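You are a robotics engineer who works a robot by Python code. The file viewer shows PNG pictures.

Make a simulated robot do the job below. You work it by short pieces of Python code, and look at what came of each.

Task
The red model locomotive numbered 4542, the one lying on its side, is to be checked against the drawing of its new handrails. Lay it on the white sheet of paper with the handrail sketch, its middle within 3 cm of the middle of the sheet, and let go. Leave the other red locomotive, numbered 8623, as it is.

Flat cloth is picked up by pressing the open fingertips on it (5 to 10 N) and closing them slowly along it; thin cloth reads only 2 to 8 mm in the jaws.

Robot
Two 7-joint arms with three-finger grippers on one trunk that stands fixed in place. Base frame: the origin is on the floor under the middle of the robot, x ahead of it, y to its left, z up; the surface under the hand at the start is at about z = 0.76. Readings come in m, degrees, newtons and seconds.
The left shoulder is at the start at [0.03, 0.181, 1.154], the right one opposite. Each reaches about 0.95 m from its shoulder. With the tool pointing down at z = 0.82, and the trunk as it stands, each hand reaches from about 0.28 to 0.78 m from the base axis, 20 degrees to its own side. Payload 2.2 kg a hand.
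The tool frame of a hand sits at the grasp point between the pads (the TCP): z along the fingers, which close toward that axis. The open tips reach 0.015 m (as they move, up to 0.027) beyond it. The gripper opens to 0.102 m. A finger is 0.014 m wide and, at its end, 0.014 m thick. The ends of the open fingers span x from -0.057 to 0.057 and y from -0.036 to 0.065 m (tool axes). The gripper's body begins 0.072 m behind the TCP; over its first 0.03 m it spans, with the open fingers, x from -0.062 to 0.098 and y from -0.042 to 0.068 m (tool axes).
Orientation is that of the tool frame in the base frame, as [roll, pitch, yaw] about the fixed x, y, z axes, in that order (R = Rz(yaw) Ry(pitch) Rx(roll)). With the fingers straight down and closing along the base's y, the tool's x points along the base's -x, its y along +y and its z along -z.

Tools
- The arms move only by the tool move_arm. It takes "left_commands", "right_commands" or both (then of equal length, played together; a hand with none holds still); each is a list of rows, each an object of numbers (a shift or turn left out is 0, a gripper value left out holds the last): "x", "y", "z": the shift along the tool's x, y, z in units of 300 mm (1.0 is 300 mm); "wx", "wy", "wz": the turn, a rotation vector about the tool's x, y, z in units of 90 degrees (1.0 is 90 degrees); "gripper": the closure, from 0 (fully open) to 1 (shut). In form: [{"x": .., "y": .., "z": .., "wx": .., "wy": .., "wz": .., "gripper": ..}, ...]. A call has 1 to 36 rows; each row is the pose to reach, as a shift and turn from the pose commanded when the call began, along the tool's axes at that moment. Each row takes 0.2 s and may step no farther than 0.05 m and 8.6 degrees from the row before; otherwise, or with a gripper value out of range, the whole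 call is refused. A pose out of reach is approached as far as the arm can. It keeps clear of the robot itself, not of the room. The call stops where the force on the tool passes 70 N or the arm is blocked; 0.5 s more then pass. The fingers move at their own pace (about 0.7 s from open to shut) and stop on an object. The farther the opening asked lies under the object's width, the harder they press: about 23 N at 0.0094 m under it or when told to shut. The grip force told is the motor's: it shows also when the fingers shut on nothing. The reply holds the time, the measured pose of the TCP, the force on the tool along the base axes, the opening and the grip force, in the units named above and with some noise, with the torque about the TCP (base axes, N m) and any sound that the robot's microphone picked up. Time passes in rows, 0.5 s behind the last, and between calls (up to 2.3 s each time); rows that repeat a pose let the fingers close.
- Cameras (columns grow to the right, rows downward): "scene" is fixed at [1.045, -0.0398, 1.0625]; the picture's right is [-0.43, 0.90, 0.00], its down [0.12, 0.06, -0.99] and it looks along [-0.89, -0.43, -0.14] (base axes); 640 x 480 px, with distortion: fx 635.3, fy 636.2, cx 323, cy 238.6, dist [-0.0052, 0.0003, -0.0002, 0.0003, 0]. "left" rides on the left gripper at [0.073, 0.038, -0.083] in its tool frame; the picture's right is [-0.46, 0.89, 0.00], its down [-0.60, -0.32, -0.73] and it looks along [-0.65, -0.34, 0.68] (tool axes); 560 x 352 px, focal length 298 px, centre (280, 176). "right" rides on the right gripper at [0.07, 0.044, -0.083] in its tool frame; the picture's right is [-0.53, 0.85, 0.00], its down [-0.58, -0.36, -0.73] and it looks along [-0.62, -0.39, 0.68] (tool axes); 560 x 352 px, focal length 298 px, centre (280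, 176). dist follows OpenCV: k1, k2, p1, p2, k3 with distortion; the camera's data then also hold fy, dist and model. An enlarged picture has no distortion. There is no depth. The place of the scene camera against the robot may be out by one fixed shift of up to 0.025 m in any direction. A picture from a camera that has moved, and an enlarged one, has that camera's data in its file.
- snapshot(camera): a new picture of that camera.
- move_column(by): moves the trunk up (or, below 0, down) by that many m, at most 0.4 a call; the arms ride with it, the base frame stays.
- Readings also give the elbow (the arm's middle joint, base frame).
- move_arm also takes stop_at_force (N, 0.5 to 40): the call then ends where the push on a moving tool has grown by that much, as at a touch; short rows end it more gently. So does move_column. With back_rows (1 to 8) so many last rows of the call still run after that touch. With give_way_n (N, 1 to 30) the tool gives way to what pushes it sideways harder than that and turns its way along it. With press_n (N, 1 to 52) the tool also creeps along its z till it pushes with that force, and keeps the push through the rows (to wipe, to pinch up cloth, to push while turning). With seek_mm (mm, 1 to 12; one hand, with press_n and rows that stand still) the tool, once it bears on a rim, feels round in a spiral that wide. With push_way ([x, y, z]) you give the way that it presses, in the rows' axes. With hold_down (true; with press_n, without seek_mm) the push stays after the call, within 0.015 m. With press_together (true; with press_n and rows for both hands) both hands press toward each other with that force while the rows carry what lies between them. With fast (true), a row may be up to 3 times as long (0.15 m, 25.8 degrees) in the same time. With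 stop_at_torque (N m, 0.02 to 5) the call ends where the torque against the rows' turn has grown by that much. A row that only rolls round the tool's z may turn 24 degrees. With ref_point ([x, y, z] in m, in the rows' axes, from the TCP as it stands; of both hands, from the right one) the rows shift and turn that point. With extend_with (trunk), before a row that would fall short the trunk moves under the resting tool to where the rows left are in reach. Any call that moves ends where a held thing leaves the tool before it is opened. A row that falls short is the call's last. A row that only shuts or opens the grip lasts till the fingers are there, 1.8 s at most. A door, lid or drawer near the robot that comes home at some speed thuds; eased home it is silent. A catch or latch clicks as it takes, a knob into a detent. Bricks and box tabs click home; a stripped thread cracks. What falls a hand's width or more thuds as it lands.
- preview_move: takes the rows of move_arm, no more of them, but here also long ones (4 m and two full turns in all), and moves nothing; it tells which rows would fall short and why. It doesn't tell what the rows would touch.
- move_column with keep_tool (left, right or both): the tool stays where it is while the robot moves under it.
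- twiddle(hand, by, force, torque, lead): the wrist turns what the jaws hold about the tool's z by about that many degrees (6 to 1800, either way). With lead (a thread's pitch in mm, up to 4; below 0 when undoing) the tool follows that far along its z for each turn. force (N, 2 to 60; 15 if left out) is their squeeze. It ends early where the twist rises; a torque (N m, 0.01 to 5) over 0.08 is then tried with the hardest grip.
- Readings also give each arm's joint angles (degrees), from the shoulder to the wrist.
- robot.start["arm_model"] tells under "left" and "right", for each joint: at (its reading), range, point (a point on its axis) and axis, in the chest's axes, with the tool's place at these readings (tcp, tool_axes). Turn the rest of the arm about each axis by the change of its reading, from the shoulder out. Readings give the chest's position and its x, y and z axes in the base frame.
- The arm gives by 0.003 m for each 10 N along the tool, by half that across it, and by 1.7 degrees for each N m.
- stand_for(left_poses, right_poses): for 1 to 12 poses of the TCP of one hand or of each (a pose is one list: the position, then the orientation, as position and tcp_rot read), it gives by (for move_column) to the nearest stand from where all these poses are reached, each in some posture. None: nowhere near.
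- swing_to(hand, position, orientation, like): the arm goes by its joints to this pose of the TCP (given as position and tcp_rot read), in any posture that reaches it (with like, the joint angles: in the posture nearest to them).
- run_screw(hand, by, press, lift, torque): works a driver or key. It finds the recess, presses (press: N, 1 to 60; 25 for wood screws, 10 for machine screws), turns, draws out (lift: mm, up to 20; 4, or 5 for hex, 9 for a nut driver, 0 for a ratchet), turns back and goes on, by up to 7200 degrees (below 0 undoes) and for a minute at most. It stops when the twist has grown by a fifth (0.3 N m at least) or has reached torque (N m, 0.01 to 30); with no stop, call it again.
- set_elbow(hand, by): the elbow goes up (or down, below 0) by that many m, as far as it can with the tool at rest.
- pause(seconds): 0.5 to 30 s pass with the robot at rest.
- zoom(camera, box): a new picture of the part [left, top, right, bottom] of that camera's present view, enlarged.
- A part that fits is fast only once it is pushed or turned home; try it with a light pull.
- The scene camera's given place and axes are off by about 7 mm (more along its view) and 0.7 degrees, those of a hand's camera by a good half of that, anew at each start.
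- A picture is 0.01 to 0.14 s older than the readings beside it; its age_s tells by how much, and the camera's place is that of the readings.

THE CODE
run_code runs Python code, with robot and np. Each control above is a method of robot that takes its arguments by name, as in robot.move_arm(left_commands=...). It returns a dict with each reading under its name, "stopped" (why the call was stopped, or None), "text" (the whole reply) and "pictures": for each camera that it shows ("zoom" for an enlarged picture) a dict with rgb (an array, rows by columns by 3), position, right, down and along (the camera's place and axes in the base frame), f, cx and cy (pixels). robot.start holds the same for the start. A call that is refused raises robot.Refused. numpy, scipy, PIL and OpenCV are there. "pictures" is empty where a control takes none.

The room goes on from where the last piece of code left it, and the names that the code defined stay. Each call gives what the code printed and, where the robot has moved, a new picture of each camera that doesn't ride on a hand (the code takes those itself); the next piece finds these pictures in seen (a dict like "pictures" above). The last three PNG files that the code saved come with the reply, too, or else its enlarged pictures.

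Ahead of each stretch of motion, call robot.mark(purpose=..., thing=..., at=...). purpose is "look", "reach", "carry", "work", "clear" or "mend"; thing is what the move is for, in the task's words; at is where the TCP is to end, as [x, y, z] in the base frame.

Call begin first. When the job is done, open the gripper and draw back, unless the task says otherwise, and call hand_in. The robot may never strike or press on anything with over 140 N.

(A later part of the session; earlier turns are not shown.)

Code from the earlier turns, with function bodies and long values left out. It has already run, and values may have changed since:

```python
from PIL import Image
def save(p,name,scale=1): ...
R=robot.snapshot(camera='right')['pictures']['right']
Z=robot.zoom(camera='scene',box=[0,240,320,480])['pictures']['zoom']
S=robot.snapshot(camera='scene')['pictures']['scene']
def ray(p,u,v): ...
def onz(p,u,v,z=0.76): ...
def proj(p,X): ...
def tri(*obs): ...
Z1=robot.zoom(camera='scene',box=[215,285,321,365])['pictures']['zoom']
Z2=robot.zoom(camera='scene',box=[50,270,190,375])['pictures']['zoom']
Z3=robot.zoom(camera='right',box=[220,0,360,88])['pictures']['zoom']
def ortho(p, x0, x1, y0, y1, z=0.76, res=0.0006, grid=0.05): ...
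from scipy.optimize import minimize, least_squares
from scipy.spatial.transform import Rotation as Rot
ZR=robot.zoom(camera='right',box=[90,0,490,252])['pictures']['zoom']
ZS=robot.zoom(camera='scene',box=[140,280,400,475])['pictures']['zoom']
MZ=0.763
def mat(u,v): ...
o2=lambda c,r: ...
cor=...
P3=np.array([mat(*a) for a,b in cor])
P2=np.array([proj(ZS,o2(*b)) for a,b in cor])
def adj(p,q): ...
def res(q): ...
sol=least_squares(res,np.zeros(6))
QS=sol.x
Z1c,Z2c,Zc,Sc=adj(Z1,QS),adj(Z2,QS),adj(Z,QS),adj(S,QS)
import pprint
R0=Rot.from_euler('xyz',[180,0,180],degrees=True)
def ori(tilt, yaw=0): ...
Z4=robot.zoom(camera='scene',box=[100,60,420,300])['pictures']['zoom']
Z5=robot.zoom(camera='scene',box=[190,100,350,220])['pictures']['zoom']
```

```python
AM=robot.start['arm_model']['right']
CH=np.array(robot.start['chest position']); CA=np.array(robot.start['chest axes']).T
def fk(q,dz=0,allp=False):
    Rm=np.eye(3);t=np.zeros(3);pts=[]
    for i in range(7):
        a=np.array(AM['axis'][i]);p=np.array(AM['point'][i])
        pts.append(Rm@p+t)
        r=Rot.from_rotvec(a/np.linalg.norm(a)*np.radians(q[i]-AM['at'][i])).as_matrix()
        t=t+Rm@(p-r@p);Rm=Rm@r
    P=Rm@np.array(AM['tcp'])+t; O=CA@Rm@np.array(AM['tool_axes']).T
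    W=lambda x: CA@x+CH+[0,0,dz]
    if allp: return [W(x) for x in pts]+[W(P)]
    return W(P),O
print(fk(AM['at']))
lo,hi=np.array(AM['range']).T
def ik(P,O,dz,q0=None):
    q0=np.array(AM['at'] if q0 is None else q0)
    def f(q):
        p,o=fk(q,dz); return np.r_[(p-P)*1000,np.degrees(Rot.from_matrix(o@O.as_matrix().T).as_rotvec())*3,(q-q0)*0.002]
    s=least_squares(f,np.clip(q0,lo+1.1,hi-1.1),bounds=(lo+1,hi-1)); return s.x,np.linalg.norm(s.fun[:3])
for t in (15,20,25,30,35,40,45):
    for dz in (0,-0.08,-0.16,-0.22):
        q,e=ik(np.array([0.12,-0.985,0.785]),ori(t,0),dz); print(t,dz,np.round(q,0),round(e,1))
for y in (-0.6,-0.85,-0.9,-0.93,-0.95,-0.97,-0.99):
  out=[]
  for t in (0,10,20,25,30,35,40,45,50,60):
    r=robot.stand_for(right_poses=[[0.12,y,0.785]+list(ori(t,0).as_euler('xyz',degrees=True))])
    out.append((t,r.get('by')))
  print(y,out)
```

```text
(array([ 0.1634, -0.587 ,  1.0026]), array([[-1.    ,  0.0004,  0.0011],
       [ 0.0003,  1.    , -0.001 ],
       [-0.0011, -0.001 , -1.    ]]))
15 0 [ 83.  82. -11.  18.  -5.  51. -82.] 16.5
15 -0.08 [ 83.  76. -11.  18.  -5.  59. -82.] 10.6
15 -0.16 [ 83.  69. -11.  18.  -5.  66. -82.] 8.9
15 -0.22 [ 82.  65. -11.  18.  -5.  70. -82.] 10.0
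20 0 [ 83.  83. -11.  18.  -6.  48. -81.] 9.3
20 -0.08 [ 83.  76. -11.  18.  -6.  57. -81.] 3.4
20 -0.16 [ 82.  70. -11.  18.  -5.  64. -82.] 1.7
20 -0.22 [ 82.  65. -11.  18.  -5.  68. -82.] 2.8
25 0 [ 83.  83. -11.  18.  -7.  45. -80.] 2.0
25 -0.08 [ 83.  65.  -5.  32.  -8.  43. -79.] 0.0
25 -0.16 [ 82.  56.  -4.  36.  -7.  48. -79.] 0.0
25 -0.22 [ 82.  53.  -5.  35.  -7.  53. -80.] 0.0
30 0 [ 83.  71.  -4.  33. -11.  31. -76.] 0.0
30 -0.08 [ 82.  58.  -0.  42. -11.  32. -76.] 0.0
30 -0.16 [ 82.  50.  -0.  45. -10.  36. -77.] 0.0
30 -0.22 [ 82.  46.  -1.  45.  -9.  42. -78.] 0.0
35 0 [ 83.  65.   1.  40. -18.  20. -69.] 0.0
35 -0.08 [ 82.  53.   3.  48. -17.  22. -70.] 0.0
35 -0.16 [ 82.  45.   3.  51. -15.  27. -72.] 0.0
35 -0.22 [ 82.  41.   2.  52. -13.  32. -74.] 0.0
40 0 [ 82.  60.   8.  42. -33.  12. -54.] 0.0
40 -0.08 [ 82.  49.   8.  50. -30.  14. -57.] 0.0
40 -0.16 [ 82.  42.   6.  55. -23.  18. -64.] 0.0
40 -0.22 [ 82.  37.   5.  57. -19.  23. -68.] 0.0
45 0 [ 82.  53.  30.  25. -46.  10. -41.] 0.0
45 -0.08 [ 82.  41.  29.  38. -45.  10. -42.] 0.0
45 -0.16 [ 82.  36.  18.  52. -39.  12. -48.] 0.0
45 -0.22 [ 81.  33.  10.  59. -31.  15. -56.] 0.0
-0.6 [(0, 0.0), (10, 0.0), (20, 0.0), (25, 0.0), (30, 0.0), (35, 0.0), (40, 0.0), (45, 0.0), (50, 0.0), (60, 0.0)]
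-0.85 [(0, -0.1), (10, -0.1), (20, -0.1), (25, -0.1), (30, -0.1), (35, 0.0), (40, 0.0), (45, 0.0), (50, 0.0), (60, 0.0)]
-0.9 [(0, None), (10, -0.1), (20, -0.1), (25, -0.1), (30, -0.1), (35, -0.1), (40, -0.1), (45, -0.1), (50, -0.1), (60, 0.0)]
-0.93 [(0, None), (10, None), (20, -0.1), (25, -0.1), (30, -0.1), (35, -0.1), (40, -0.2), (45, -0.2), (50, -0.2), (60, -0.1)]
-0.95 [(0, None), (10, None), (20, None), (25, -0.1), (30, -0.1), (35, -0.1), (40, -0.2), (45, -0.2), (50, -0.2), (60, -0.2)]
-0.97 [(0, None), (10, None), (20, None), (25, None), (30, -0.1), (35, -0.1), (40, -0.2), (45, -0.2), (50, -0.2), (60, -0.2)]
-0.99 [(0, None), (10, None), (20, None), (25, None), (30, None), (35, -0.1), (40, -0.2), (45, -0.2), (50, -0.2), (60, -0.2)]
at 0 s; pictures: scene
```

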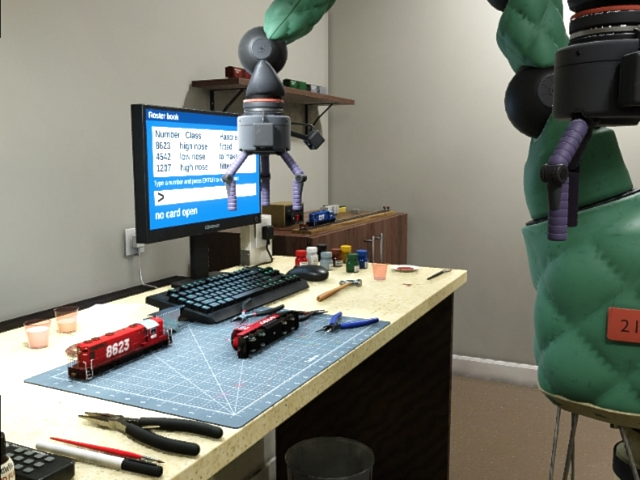

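```python
CP=np.array(robot.start['right_position']); CR=Rot.from_euler('xyz',robot.start['right_tcp_rot'],degrees=True)
def row(P,O,g=None,cp=None,cr=None):
    cp=CP if cp is None else cp; cr=CR if cr is None else cr
    d=cr.inv().apply(np.array(P)-cp)/0.3; w=np.degrees((cr.inv()*O).as_rotvec())/90
    r=dict(x=float(d[0]),y=float(d[1]),z=float(d[2]),wx=float(w[0]),wy=float(w[1]),wz=float(w[2]))
    if g is not None: r['gripper']=float(g)
    return r
for t in (20,25,28,30,35):
  for y in (-0.97,-0.98,-0.99):
    dz=0.13
    r=robot.preview_move(right_commands=[row([0.155,-0.6,0.785+dz],ori(t)),row([0.155,-0.62,0.87+dz],ori(t)),row([0.12,y+0.02,0.85+dz],ori(t,10)),row([0.12,y,0.785+dz],ori(t,10))])
    print(t,y,r['text'])
Z4c=adj(Z4,QS)
print('stand',[onz(Z4c,u/2,v/2,z) for u,v,z in [(366,873,0.775),(435,866,0.775),(286,908,0.76),(835,912,0.76)]])
def ony(p,u,v,y):
    o,d=ray(p,u,v); return o+d*(y-o[1])/d[1]
for y in (-0.9,-0.93,-0.96):
    print(y,[ony(Z4c,u/2,v/2,y) for u,v in [(168,178),(190,733),(644,648),(123,179)]])
```

```text
20 -0.97 every row is in reach
20 -0.98 every row is in reach
20 -0.99 right hand would fall short: row 4 (row 4: the arm is stretched; short by 0.019 m and 0.0 degrees; no clear posture reaches the last pose from here; it does with the tool turned by [-30.0, -5.0, 0.0] degrees about the base axes; with extend_with the robot looks for a place from which the rows are in reach)
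25 -0.97 every row is in reach
25 -0.98 every row is in reach
25 -0.99 every row is in reach
28 -0.97 every row is in reach
28 -0.98 every row is in reach
28 -0.99 every row is in reach
30 -0.97 every row is in reach
30 -0.98 every row is in reach
30 -0.99 every row is in reach
35 -0.97 every row is in reach
35 -0.98 every row is in reach
35 -0.99 every row is in reach
stand [array([-0.1885, -1.0089,  0.775 ]), array([-0.2249, -0.9844,  0.775 ]), array([-0.1422, -1.0328,  0.76  ]), array([-0.272 , -0.7322,  0.76  ])]
-0.9 [array([ 0.0863, -0.9   ,  1.166 ]), array([ 0.0857, -0.9   ,  0.9017]), array([-0.3359, -0.9   ,  0.903 ]), array([ 0.1165, -0.9   ,  1.1635])]
-0.93 [array([ 0.0523, -0.93  ,  1.1694]), array([ 0.0517, -0.93  ,  0.8956]), array([-0.385, -0.93 ,  0.897]), array([ 0.0836, -0.93  ,  1.1668])]
-0.96 [array([ 0.0183, -0.96  ,  1.1728]), array([ 0.0177, -0.96  ,  0.8896]), array([-0.4341, -0.96  ,  0.891 ]), array([ 0.0507, -0.96  ,  1.1701])]
at 0 s; pictures: scene
```

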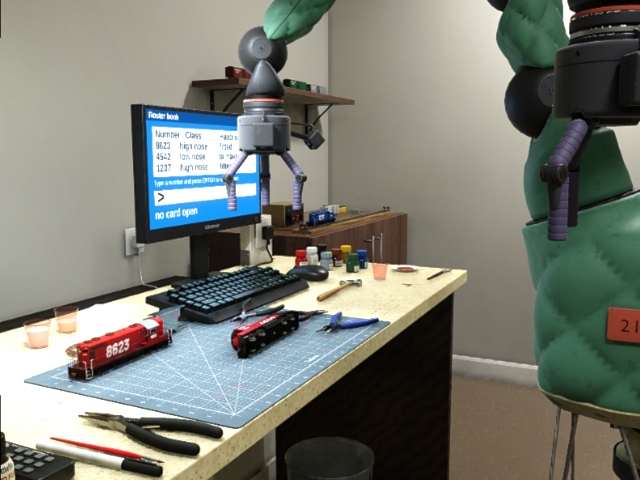

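```python
Z5c=adj(Z5,QS)
def tips(P,O,gap=0.1):
    Rc=gap/2+0.007; dr=0.0345-(0.102-gap)/2; zt=0.015+np.sqrt(0.0556**2-dr**2)-0.0436
    return [np.array(P)+O.apply([Rc*np.cos(a),Rc*np.sin(a),zt]) for a in np.radians([90,210,330])]
for X in tips(CP,CR): print(X,proj(Z5c,X)*2,proj(R,X)*2)
LP=np.array(robot.start['left_position']); LR=Rot.from_euler('xyz',robot.start['left_tcp_rot'],degrees=True)
Z6=robot.zoom(camera='scene',box=[480,150,640,270])['pictures']['zoom']
for X in tips(LP,LR): print(X,proj(adj(Z6,QS),X)*2)
Z7=robot.zoom(camera='scene',box=[135,262,241,342])['pictures']['zoom']
Z8=robot.zoom(camera='right',box=[0,0,240,151])['pictures']['zoom']
save(Z6,'z1.png',2);save(Z7,'z2.png',2);save(Z8,'z3.png',2)
```

```text
[ 0.1658 -0.5317  0.985 ] [836.6839 883.9974] [835.4374 152.5802]
[ 0.2151 -0.6172  0.9848] [326.5198 889.2887] [567.4416 440.4904]
[ 0.1164 -0.6172  0.985 ] [590.8908 851.2346] [276.7947 173.1457]
[ 0.4883 -0.0241  1.0058] [1618.5893  727.3231]
[ 0.5375 -0.1097  1.0056] [606.1505 741.676 ]
[ 0.4388 -0.1095  1.0058] [704.4182 629.8371]
at 0 s; pictures: z1.png, z2.png, z3.png
```

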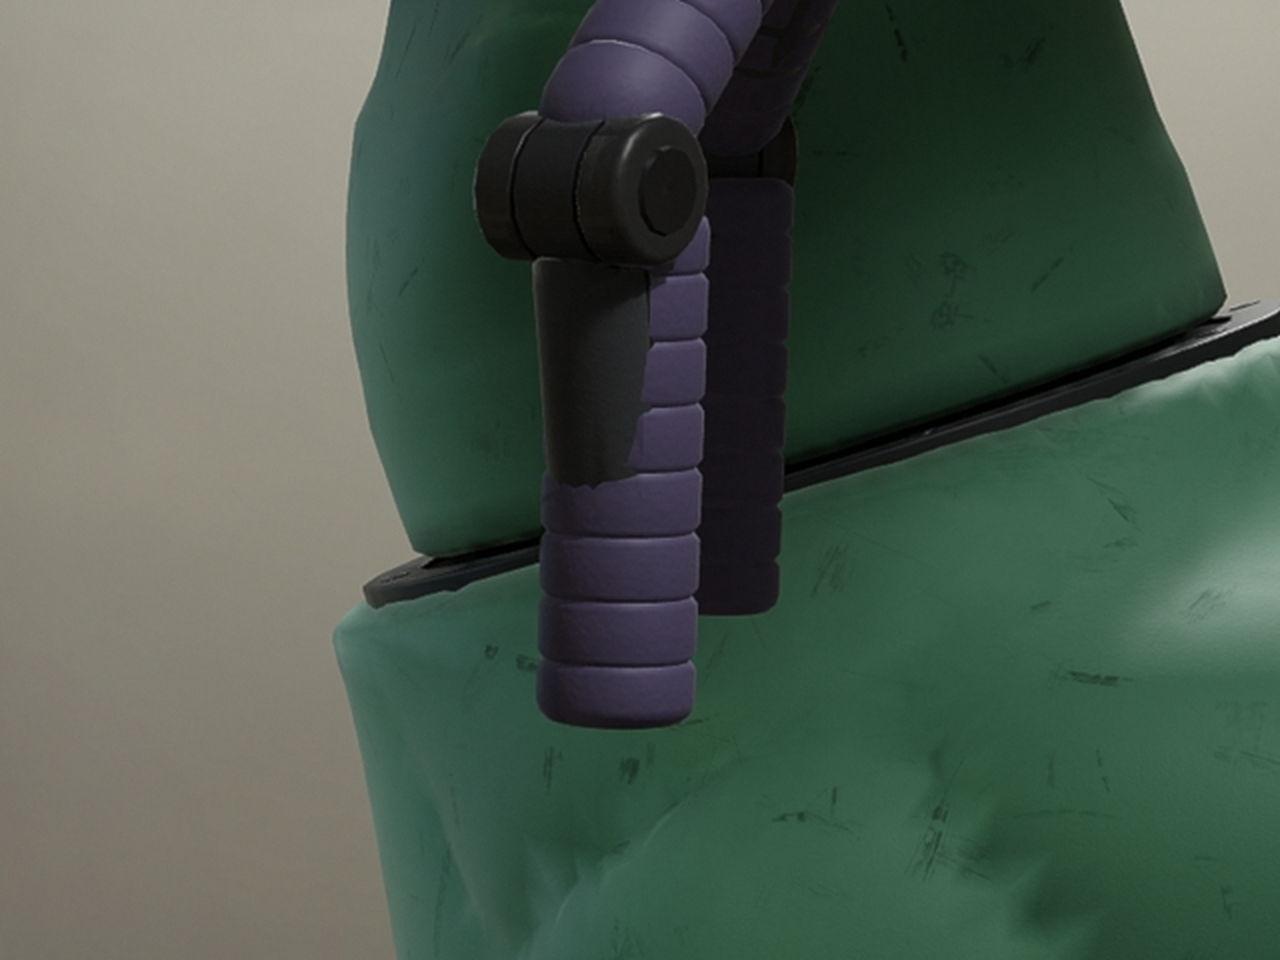

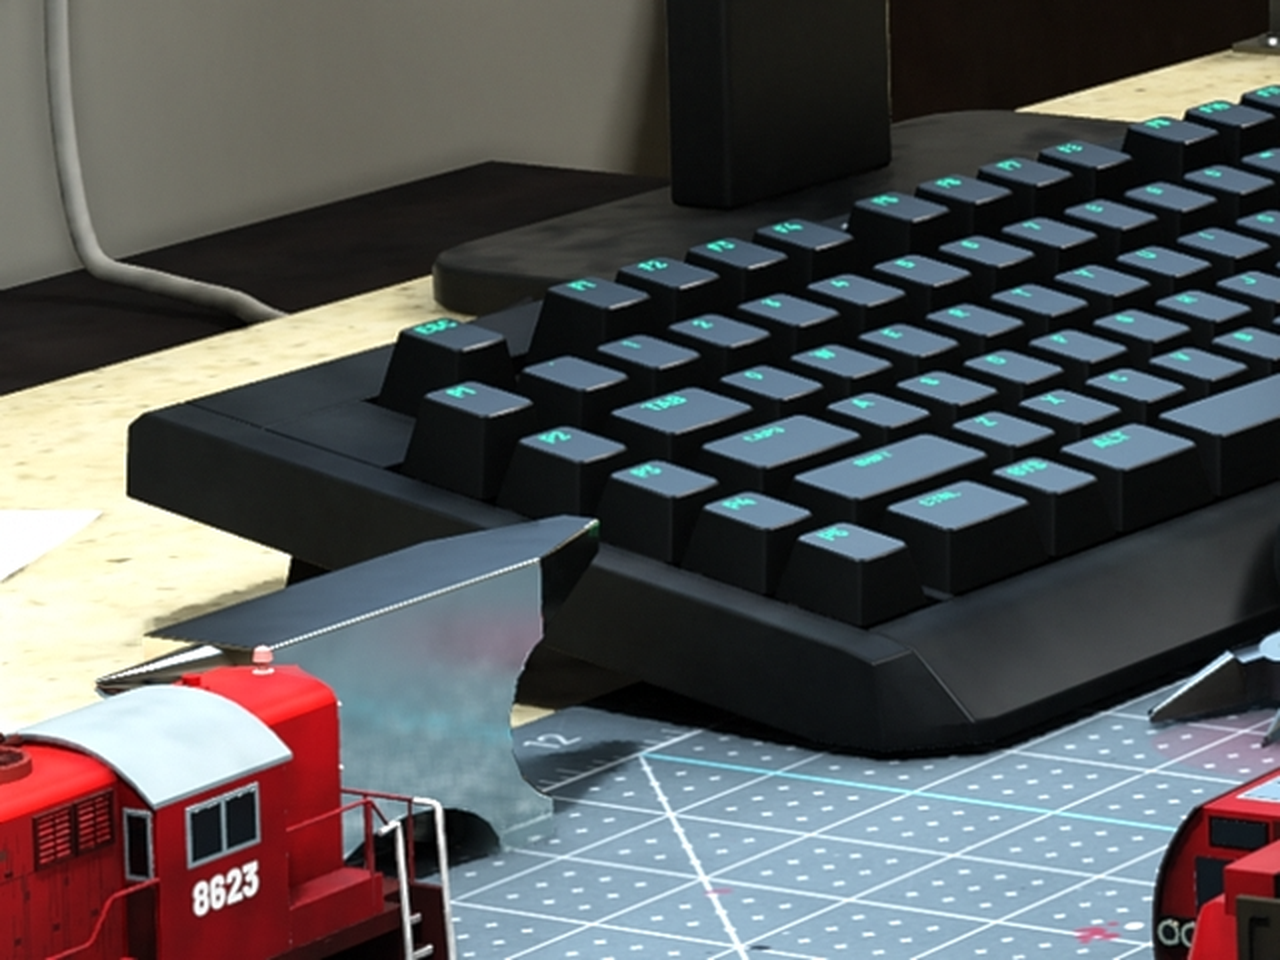

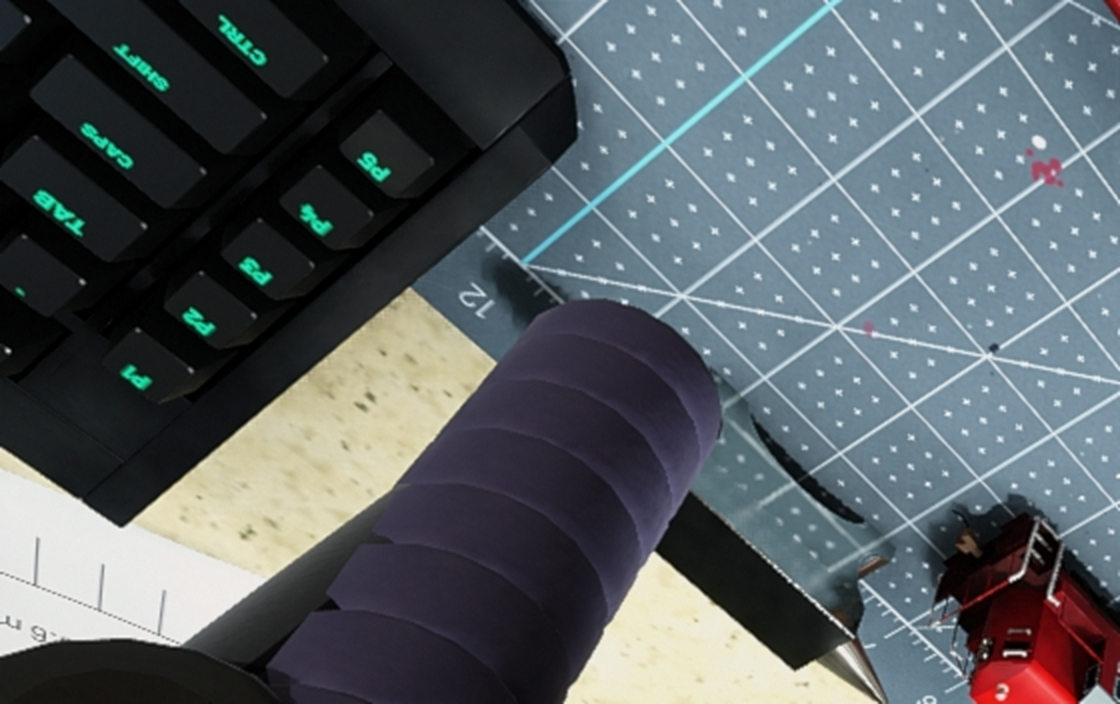

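```python
Z7c=adj(Z7,QS)
for n,a,b in [('P1',(460,391),(137,376)),('P5',(833,533),(375,165)),('kb corner',(140,415),(122,526)),('anvil',(148,635),(796,668)),('8623 beacon',(262,652),(1003,692))]:
    print(n,tri((Z7c,a[0]/2,a[1]/2),(Z8,b[0]/2,b[1]/2)))
print('tank',[onz(Z1c,u/2,v/2,z) for u,v,z in [(610,728,0.768),(806,620,0.768),(628,527,0.7925),(805,440,0.7925),(717,576,0.7802)]])
R1=Rot.from_euler('z',-60,degrees=True)*R0
def ori(tilt,yaw=0):
    return Rot.from_euler('z',yaw,degrees=True)*Rot.from_euler('x',-tilt,degrees=True)*R1
print(tips([0,0,0],ori(0)))
dz=0.11
for yaw in (10,20):
 for t in (12,14,16,18):
  for y in (-0.955,-0.965,-0.975):
    r=robot.preview_move(right_commands=[row([0.158,-0.59,0.795+dz],ori(10)),row([0.158,-0.62,0.87+dz],ori(10)),row([0.12,y+0.01,0.85+dz],ori(t,yaw)),row([0.112,y,0.792+dz],ori(t,yaw))])
    print(yaw,t,y,r['text'][:130])
```

```text
P1 (array([ 0.0909, -0.8375,  0.8077]), [np.float64(0.00032385493925640577), np.float64(0.0003238549392567207)])
P5 (array([ 0.0924, -0.7644,  0.7923]), [np.float64(0.00020213795097627623), np.float64(0.00020213795097654842)])
kb corner (array([ 0.1092, -0.8869,  0.8027]), [np.float64(0.0003222616202803222), np.float64(0.0003222616202805951)])
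anvil (array([ 0.2256, -0.7832,  0.8048]), [np.float64(0.00011187435325049173), np.float64(0.00011187435325035943)])
8623 beacon (array([ 0.2554, -0.7368,  0.8142]), [np.float64(0.00020758347182147879), np.float64(0.0002075834718212899)])
tank [array([ 0.1867, -0.5753,  0.768 ]), array([ 0.1309, -0.5768,  0.768 ]), array([ 0.1759, -0.5785,  0.7925]), array([ 0.1263, -0.5793,  0.7925]), array([ 0.1541, -0.5776,  0.7802])]
[array([ 0.0494,  0.0285, -0.0158]), array([ 0.    , -0.057 , -0.0158]), array([-0.0494,  0.0285, -0.0158])]
10 12 -0.955 right hand would fall short: row 4 (row 4: the arm is stretched; short by 0.011 m and 0.0 degrees; no clear posture reaches the la
10 12 -0.965 right hand would fall short: row 3, 4 (row 3: the arm is stretched; short by 0.006 m and 0.0 degrees; no clear posture reaches the
10 12 -0.975 right hand would fall short: row 3, 4 (row 3: the arm is stretched; short by 0.017 m and 0.0 degrees; no clear posture reaches the
10 14 -0.955 every row is in reach
10 14 -0.965 right hand would fall short: row 4 (row 4: the arm is stretched; short by 0.03 m and 0.0 degrees; no clear posture reaches the las
10 14 -0.975 right hand would fall short: row 3, 4 (row 3: the arm is stretched; short by 0.009 m and 0.0 degrees; no clear posture reaches the
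10 16 -0.955 every row is in reach
10 16 -0.965 every row is in reach
10 16 -0.975 right hand would fall short: row 4 (row 4: the arm is stretched; short by 0.05 m and 0.0 degrees; no clear posture reaches the las
10 18 -0.955 every row is in reach
10 18 -0.965 every row is in reach
10 18 -0.975 every row is in reach
20 12 -0.955 right hand would fall short: row 4 (row 4: the arm is stretched; short by 0.02 m and 0.0 degrees; no clear posture reaches the las
20 12 -0.965 right hand would fall short: row 3, 4 (row 3: the arm is stretched; short by 0.008 m and 0.0 degrees; no clear posture reaches the
20 12 -0.975 right hand would fall short: row 3, 4 (row 3: the arm is stretched; short by 0.018 m and 1.0 degrees; no clear posture reaches the
20 14 -0.955 every row is in reach
20 14 -0.965 right hand would fall short: row 4 (row 4: the arm is stretched; short by 0.04 m and 0.0 degrees; no clear posture reaches the las
20 14 -0.975 right hand would fall short: row 3, 4 (row 3: the arm is stretched; short by 0.01 m and 1.0 degrees; no clear posture reaches the 
20 16 -0.955 every row is in reach
20 16 -0.965 every row is in reach
20 16 -0.975 right hand would fall short: row 4 (row 4: the arm is stretched; short by 0.06 m and 0.0 degrees; no clear posture reaches the las
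20 18 -0.955 every row is in reach
20 18 -0.965 every row is in reach
20 18 -0.975 right hand would fall short: row 4 (row 4: the arm is stretched; short by 0.01 m and 0.0 degrees; no clear posture reaches the las
at 0 s; pictures: scene
```

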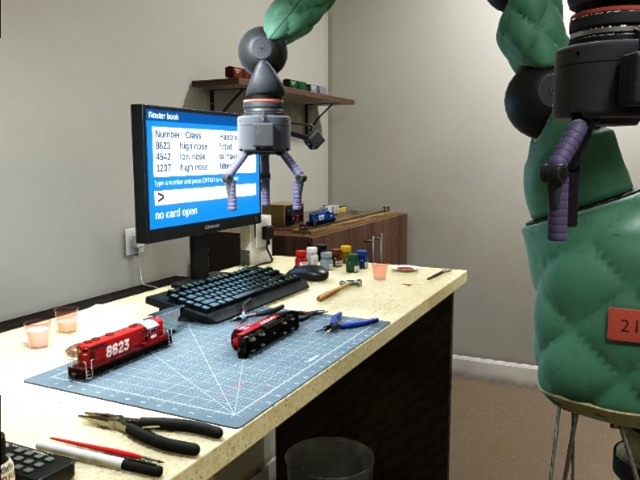

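```python
from scipy.spatial.transform import Slerp
def path_rows(Ps,Os,g=None):
    return [row(P,O,g) for P,O in zip(Ps,Os)]
def line(P,O,n,ease=True):
    s=np.arange(1,n+1)/n
    if ease: s=0.5*s+0.5*(3*s**2-2*s**3)
    sl=Slerp([0,1],Rot.concatenate([CR,O]))
    return [CP+(np.array(P)-CP)*k for k in s],[sl(min(k,1.0)) for k in s]
def go(Ps,Os,g=None,**kw):
    global CP,CR,last
    last=robot.move_arm(right_commands=path_rows(Ps,Os,g),**kw)
    if last['stopped']:
        CP=np.array(last['right_position']);CR=Rot.from_euler('xyz',last['right_tcp_rot'],degrees=True)
    else: CP=np.array(Ps[-1]);CR=Os[-1]
    show(last); return last
def show(r):
    print('\n'.join(l for l in r['text'].split('\n') if not l.startswith('left_')))
OG=ori(11); PG=np.array([0.1555,-0.5854,0.794]); PRE=PG-OG.apply([0,0,0.045])
robot.mark(purpose='reach',thing='red model locomotive numbered 4542',at=list(PG))
go(*line(PRE+[0,0,0.11],OG,10))
H1=robot.snapshot(camera='right')['pictures']['right']; save(H1,'h1.png',2)
```

```text
time: 3.3
right_position: [0.1548, -0.5755, 0.9512]
right_tcp_rot: [-174.3, 9.5, 120.6]
right_wrist_force: [1.0, -0.7, 0.2]
right_ft_torque: [0.02, 0.03, 0.01]
right_finger_gap: 0.0998
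right_grip_force: 0.0
right_joint angles: [68.9, -12.8, 33.3, 111.5, -30.7, 21.4, 17.1]
right_elbow: [0.0499, -0.352, 1.4577]
right joints allow a turn about the tool's z of: [160.0, -200.0]
trunk travel left (down, up): [-0.238, 0.302]
chest position: [0.0023, -0.003, 1.1522]
chest axes: [[1.0, 0.0, -0.002], [0.0, 1.0, 0.0018], [0.002, -0.0018, 1.0]]
at 3 s; pictures: scene, h1.png
```

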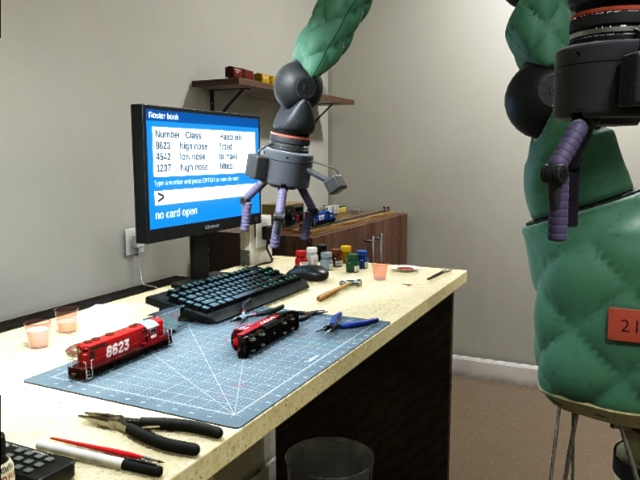

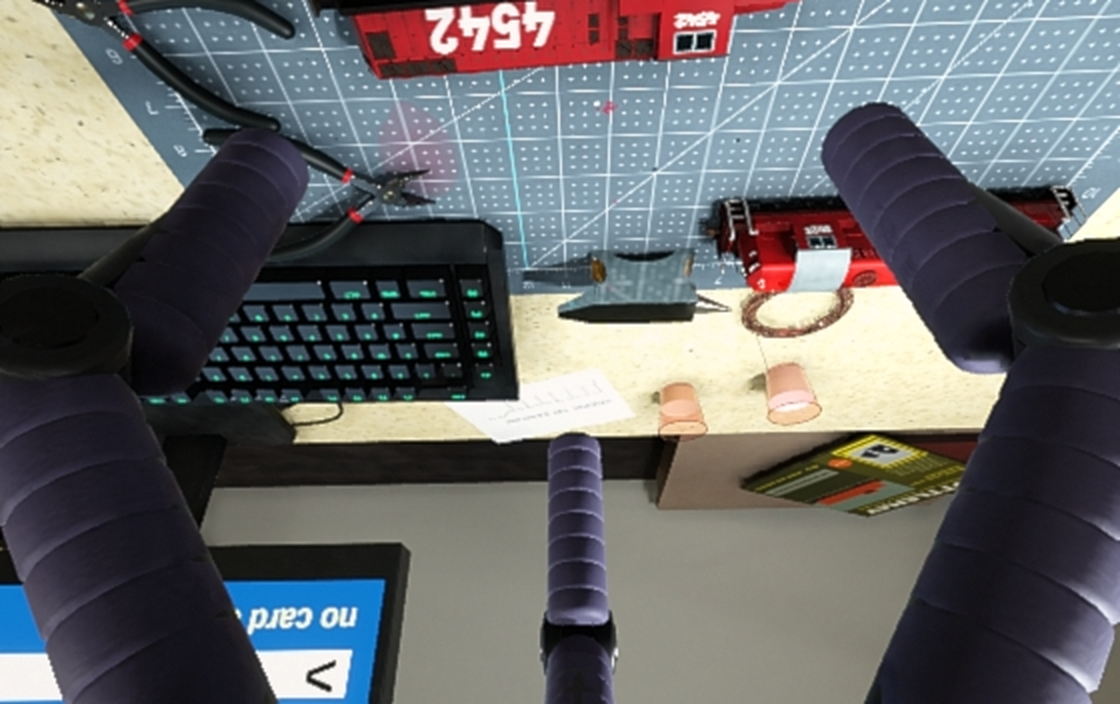

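```python
H1a=robot.zoom(camera='right',box=[180,165,380,291])['pictures']['zoom']
H1b=robot.zoom(camera='right',box=[140,0,420,176])['pictures']['zoom']
save(H1a,'z1.png',2)
Image.fromarray(ortho(H1a,-0.05,0.4,-1.12,-0.75,z=0.7605,res=0.0004)).save('o1.png')
Image.fromarray(ortho(H1b,0.0,0.4,-0.83,-0.55,z=0.763,res=0.0004,grid=0)).save('o2.png')
print('monitor',tri((Z4c,190/2,733/2),(H1,401/2,543/2)))
```

```text
monitor (array([ 0.0121, -0.9649,  0.8885]), [np.float64(5.304706432749114e-05), np.float64(5.304706432764667e-05)])
at 3 s; pictures: z1.png, o1.png, o2.png
```

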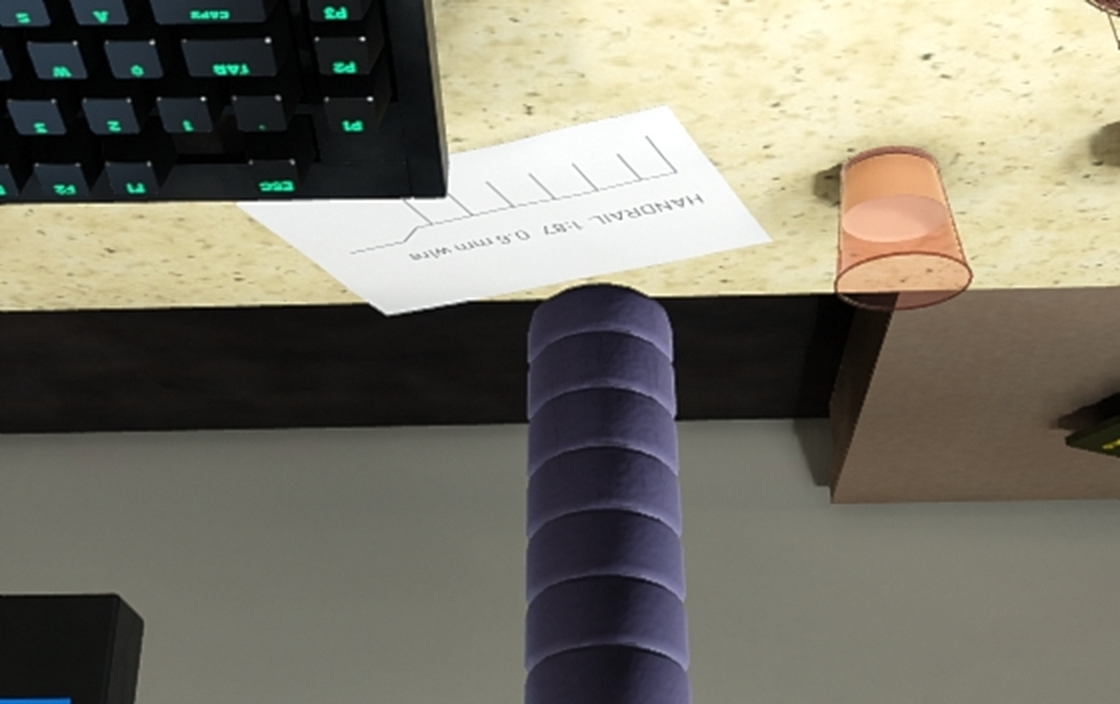

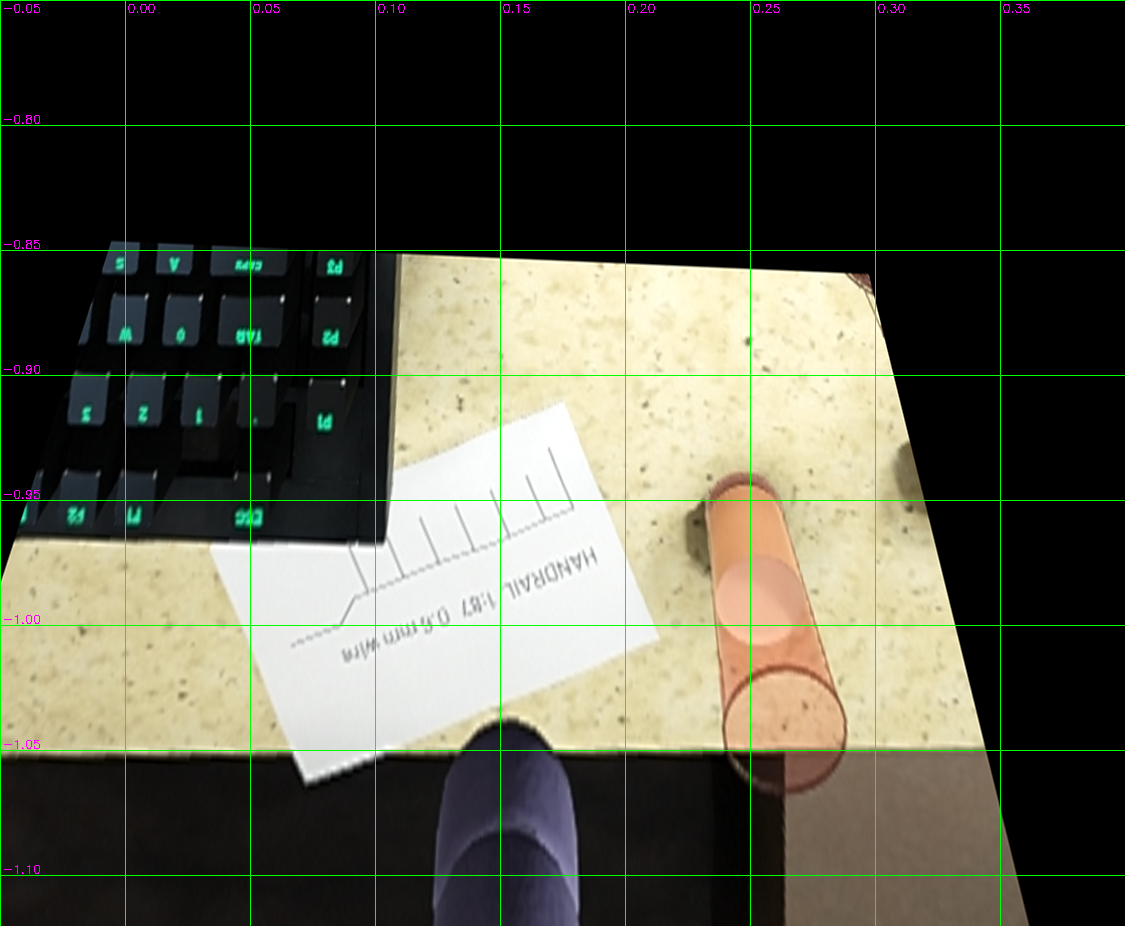

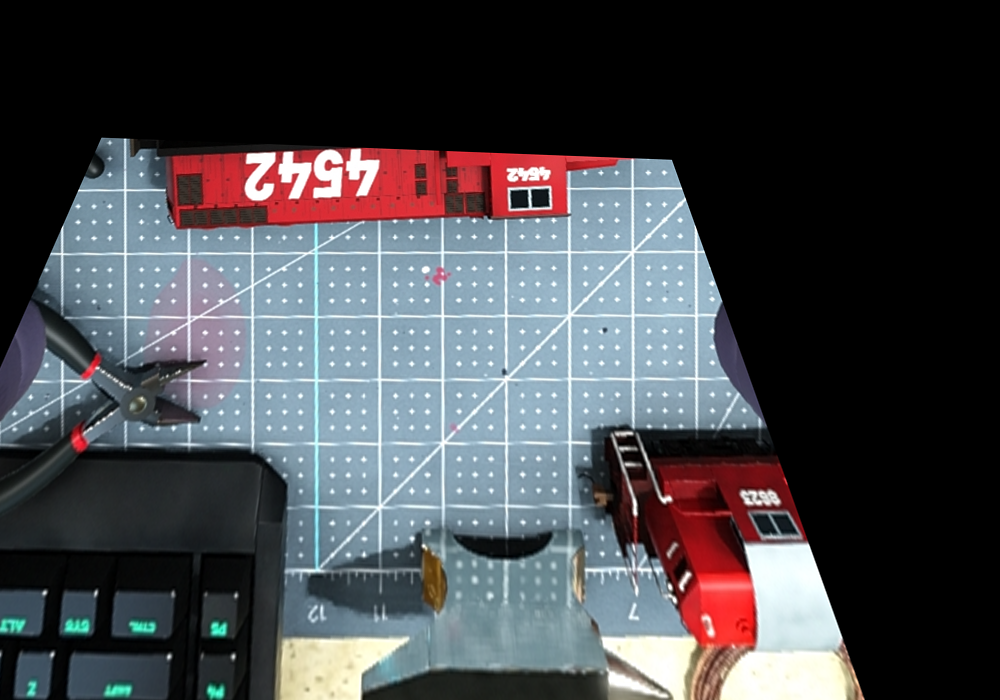

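```python
last=robot.move_column(by=-0.11); show(last); CP=CP+[0,0,-0.11]
H2=robot.snapshot(camera='right')['pictures']['right']; save(H2,'h1.png',2)
Image.fromarray(ortho(H2,0.03,0.28,-0.68,-0.53,z=0.79,res=0.00025,grid=0.02)).save('o1.png')
ZA=robot.zoom(camera='scene',box=[205,265,339,365])['pictures']['zoom'];save(ZA,'z1.png',2)
mp=np.array(last['right_position']);mr=Rot.from_euler('xyz',last['right_tcp_rot'],degrees=True)
for X in tips(mp,mr,0.102): print(X,proj(adj(ZA,QS),X)*2)
print(CP)
```

```text
time: 5.2
right_position: [0.1544, -0.5748, 0.8404]
right_tcp_rot: [-174.3, 9.5, 120.6]
right_wrist_force: [0.1, -0.3, 0.4]
right_ft_torque: [0.02, -0.01, -0.01]
right_finger_gap: 0.0998
right_grip_force: 0.1
right_joint angles: [69.0, -13.0, 33.7, 111.2, -30.5, 21.4, 16.8]
right_elbow: [0.0499, -0.3511, 1.3506]
trunk travel left (down, up): [-0.128, 0.412]
chest position: [0.0028, -0.0023, 1.0423]
chest axes: [[1.0, 0.0, -0.0019], [0.0, 1.0, 0.0017], [0.0019, -0.0017, 1.0]]
[ 0.2045 -0.5491  0.82  ] [655.4806 512.3022]
[ 0.1545 -0.6346  0.8368] [376.1852 300.104 ]
[ 0.1041 -0.5493  0.8202] [940.6249 380.5759]
[ 0.1555 -0.5768  0.8382]
at 5 s; pictures: scene, h1.png, o1.png, z1.png
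```

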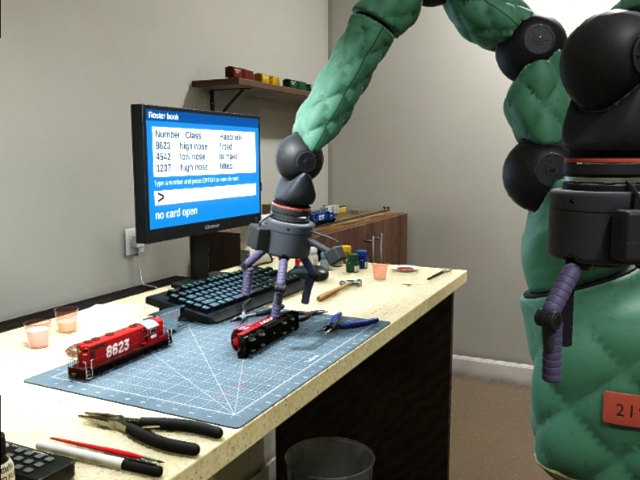

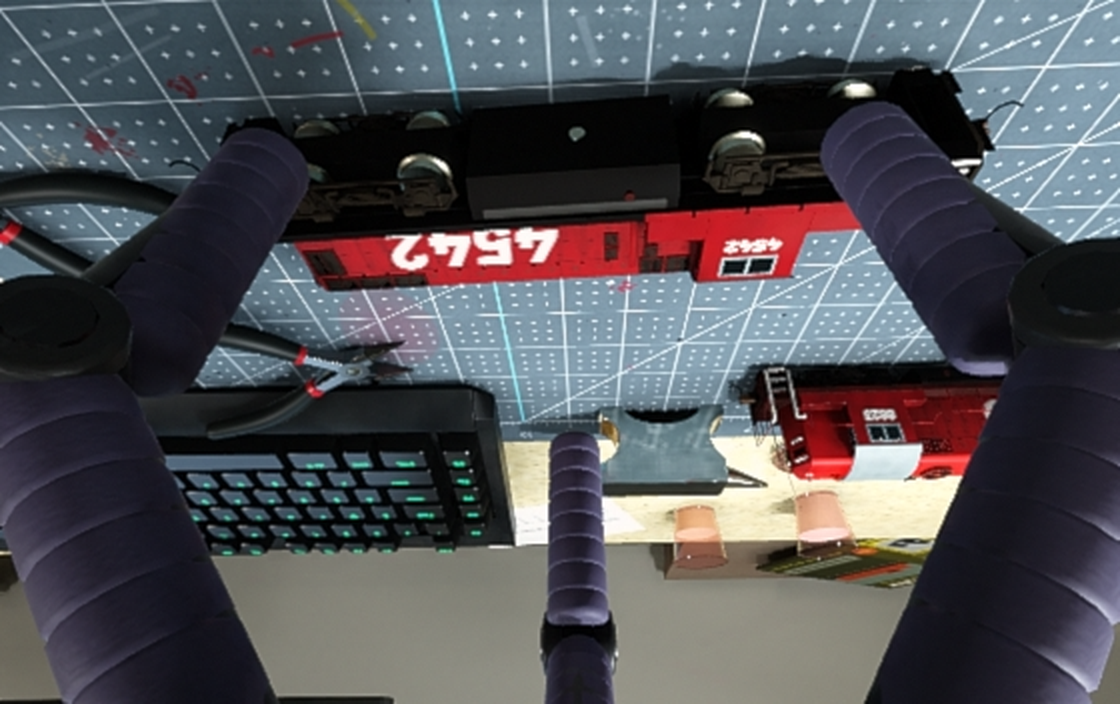

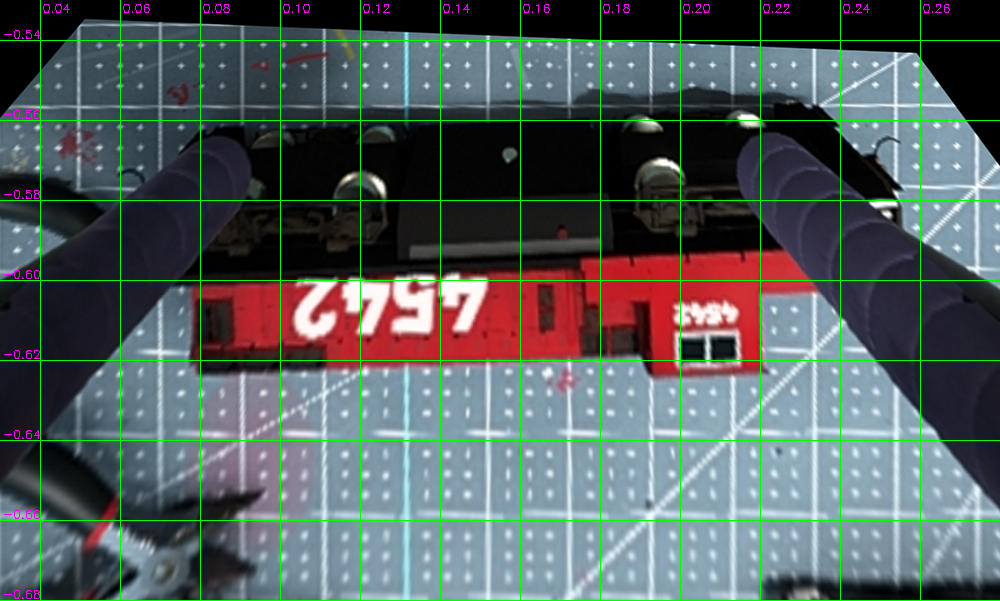

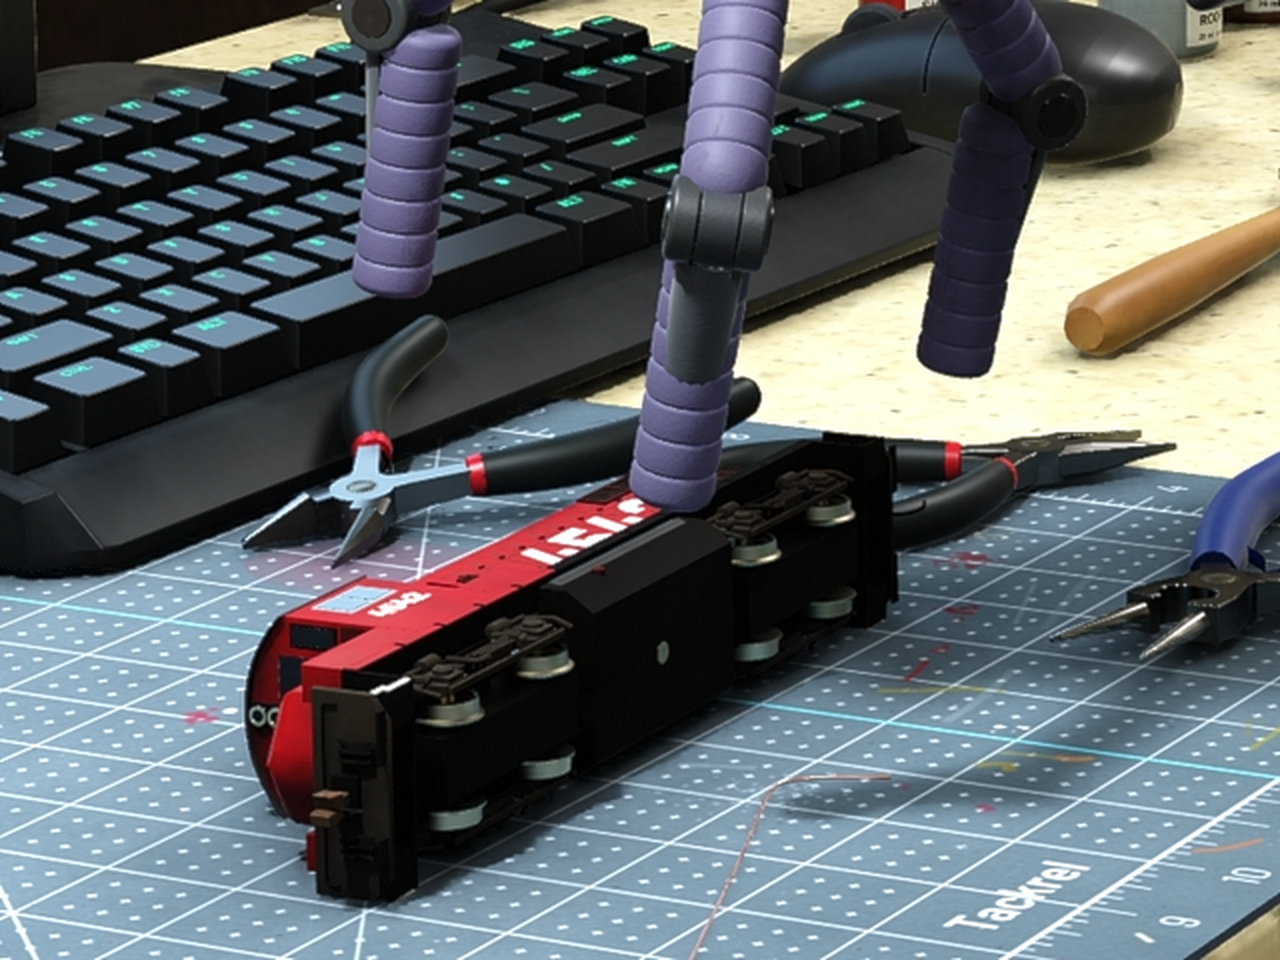

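```python
CP=np.array(last['right_position']); CR=Rot.from_euler('xyz',last['right_tcp_rot'],degrees=True)
OG=ori(11,2.4); PG=np.array([0.156,-0.585,0.7925])
robot.mark(purpose='reach',thing='red model locomotive numbered 4542',at=list(PG))
r=go(*line(PG,OG,5,ease=False),stop_at_force=6)
if not r['stopped']:
    last=robot.move_arm(right_commands=[dict(gripper=g) for g in (0.15,0.27,0.38,0.5)]); show(last)
H3=robot.snapshot(camera='right')['pictures']['right']; save(H3,'h1.png',2)
ZA=robot.zoom(camera='scene',box=[205,265,339,365])['pictures']['zoom'];save(ZA,'z1.png',2)
```

```text
time: 7.9
right_position: [0.1563, -0.5854, 0.7922]
right_tcp_rot: [-174.7, 9.7, 122.8]
right_wrist_force: [-0.8, 1.2, -0.4]
right_ft_torque: [-0.03, 0.01, -0.01]
right_finger_gap: 0.0998
right_grip_force: 0.0
right_joint angles: [70.6, -7.8, 38.5, 106.5, -35.9, 15.6, 19.3]
right_elbow: [0.065, -0.3856, 1.3183]
right joints allow a turn about the tool's z of: [170.0, -210.0]
trunk travel left (down, up): [-0.128, 0.412]
chest position: [0.003, -0.0025, 1.0423]
chest axes: [[1.0, 0.0, -0.0021], [0.0, 1.0, 0.0019], [0.0021, -0.0019, 1.0]]
time: 9.8
right_position: [0.1561, -0.5846, 0.7936]
right_tcp_rot: [-174.5, 9.5, 122.8]
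right_wrist_force: [-1.7, -1.4, 3.9]
right_mean force: [-0.22, -0.44, 1.72]
right_ft_torque: [0.1, -0.02, 0.05]
right_finger_gap: 0.0673
right_grip_force: 22.7
right_joint angles: [70.6, -7.6, 37.9, 106.6, -35.2, 16.1, 18.6]
right_elbow: [0.0632, -0.3839, 1.318]
right joints allow a turn about the tool's z of: [170.0, -210.0]
trunk travel left (down, up): [-0.128, 0.412]
chest position: [0.0027, -0.0023, 1.0423]
chest axes: [[1.0, -0.0001, -0.0018], [0.0001, 1.0, 0.0017], [0.0018, -0.0017, 1.0]]
at 10 s; pictures: scene, h1.png, z1.png
```

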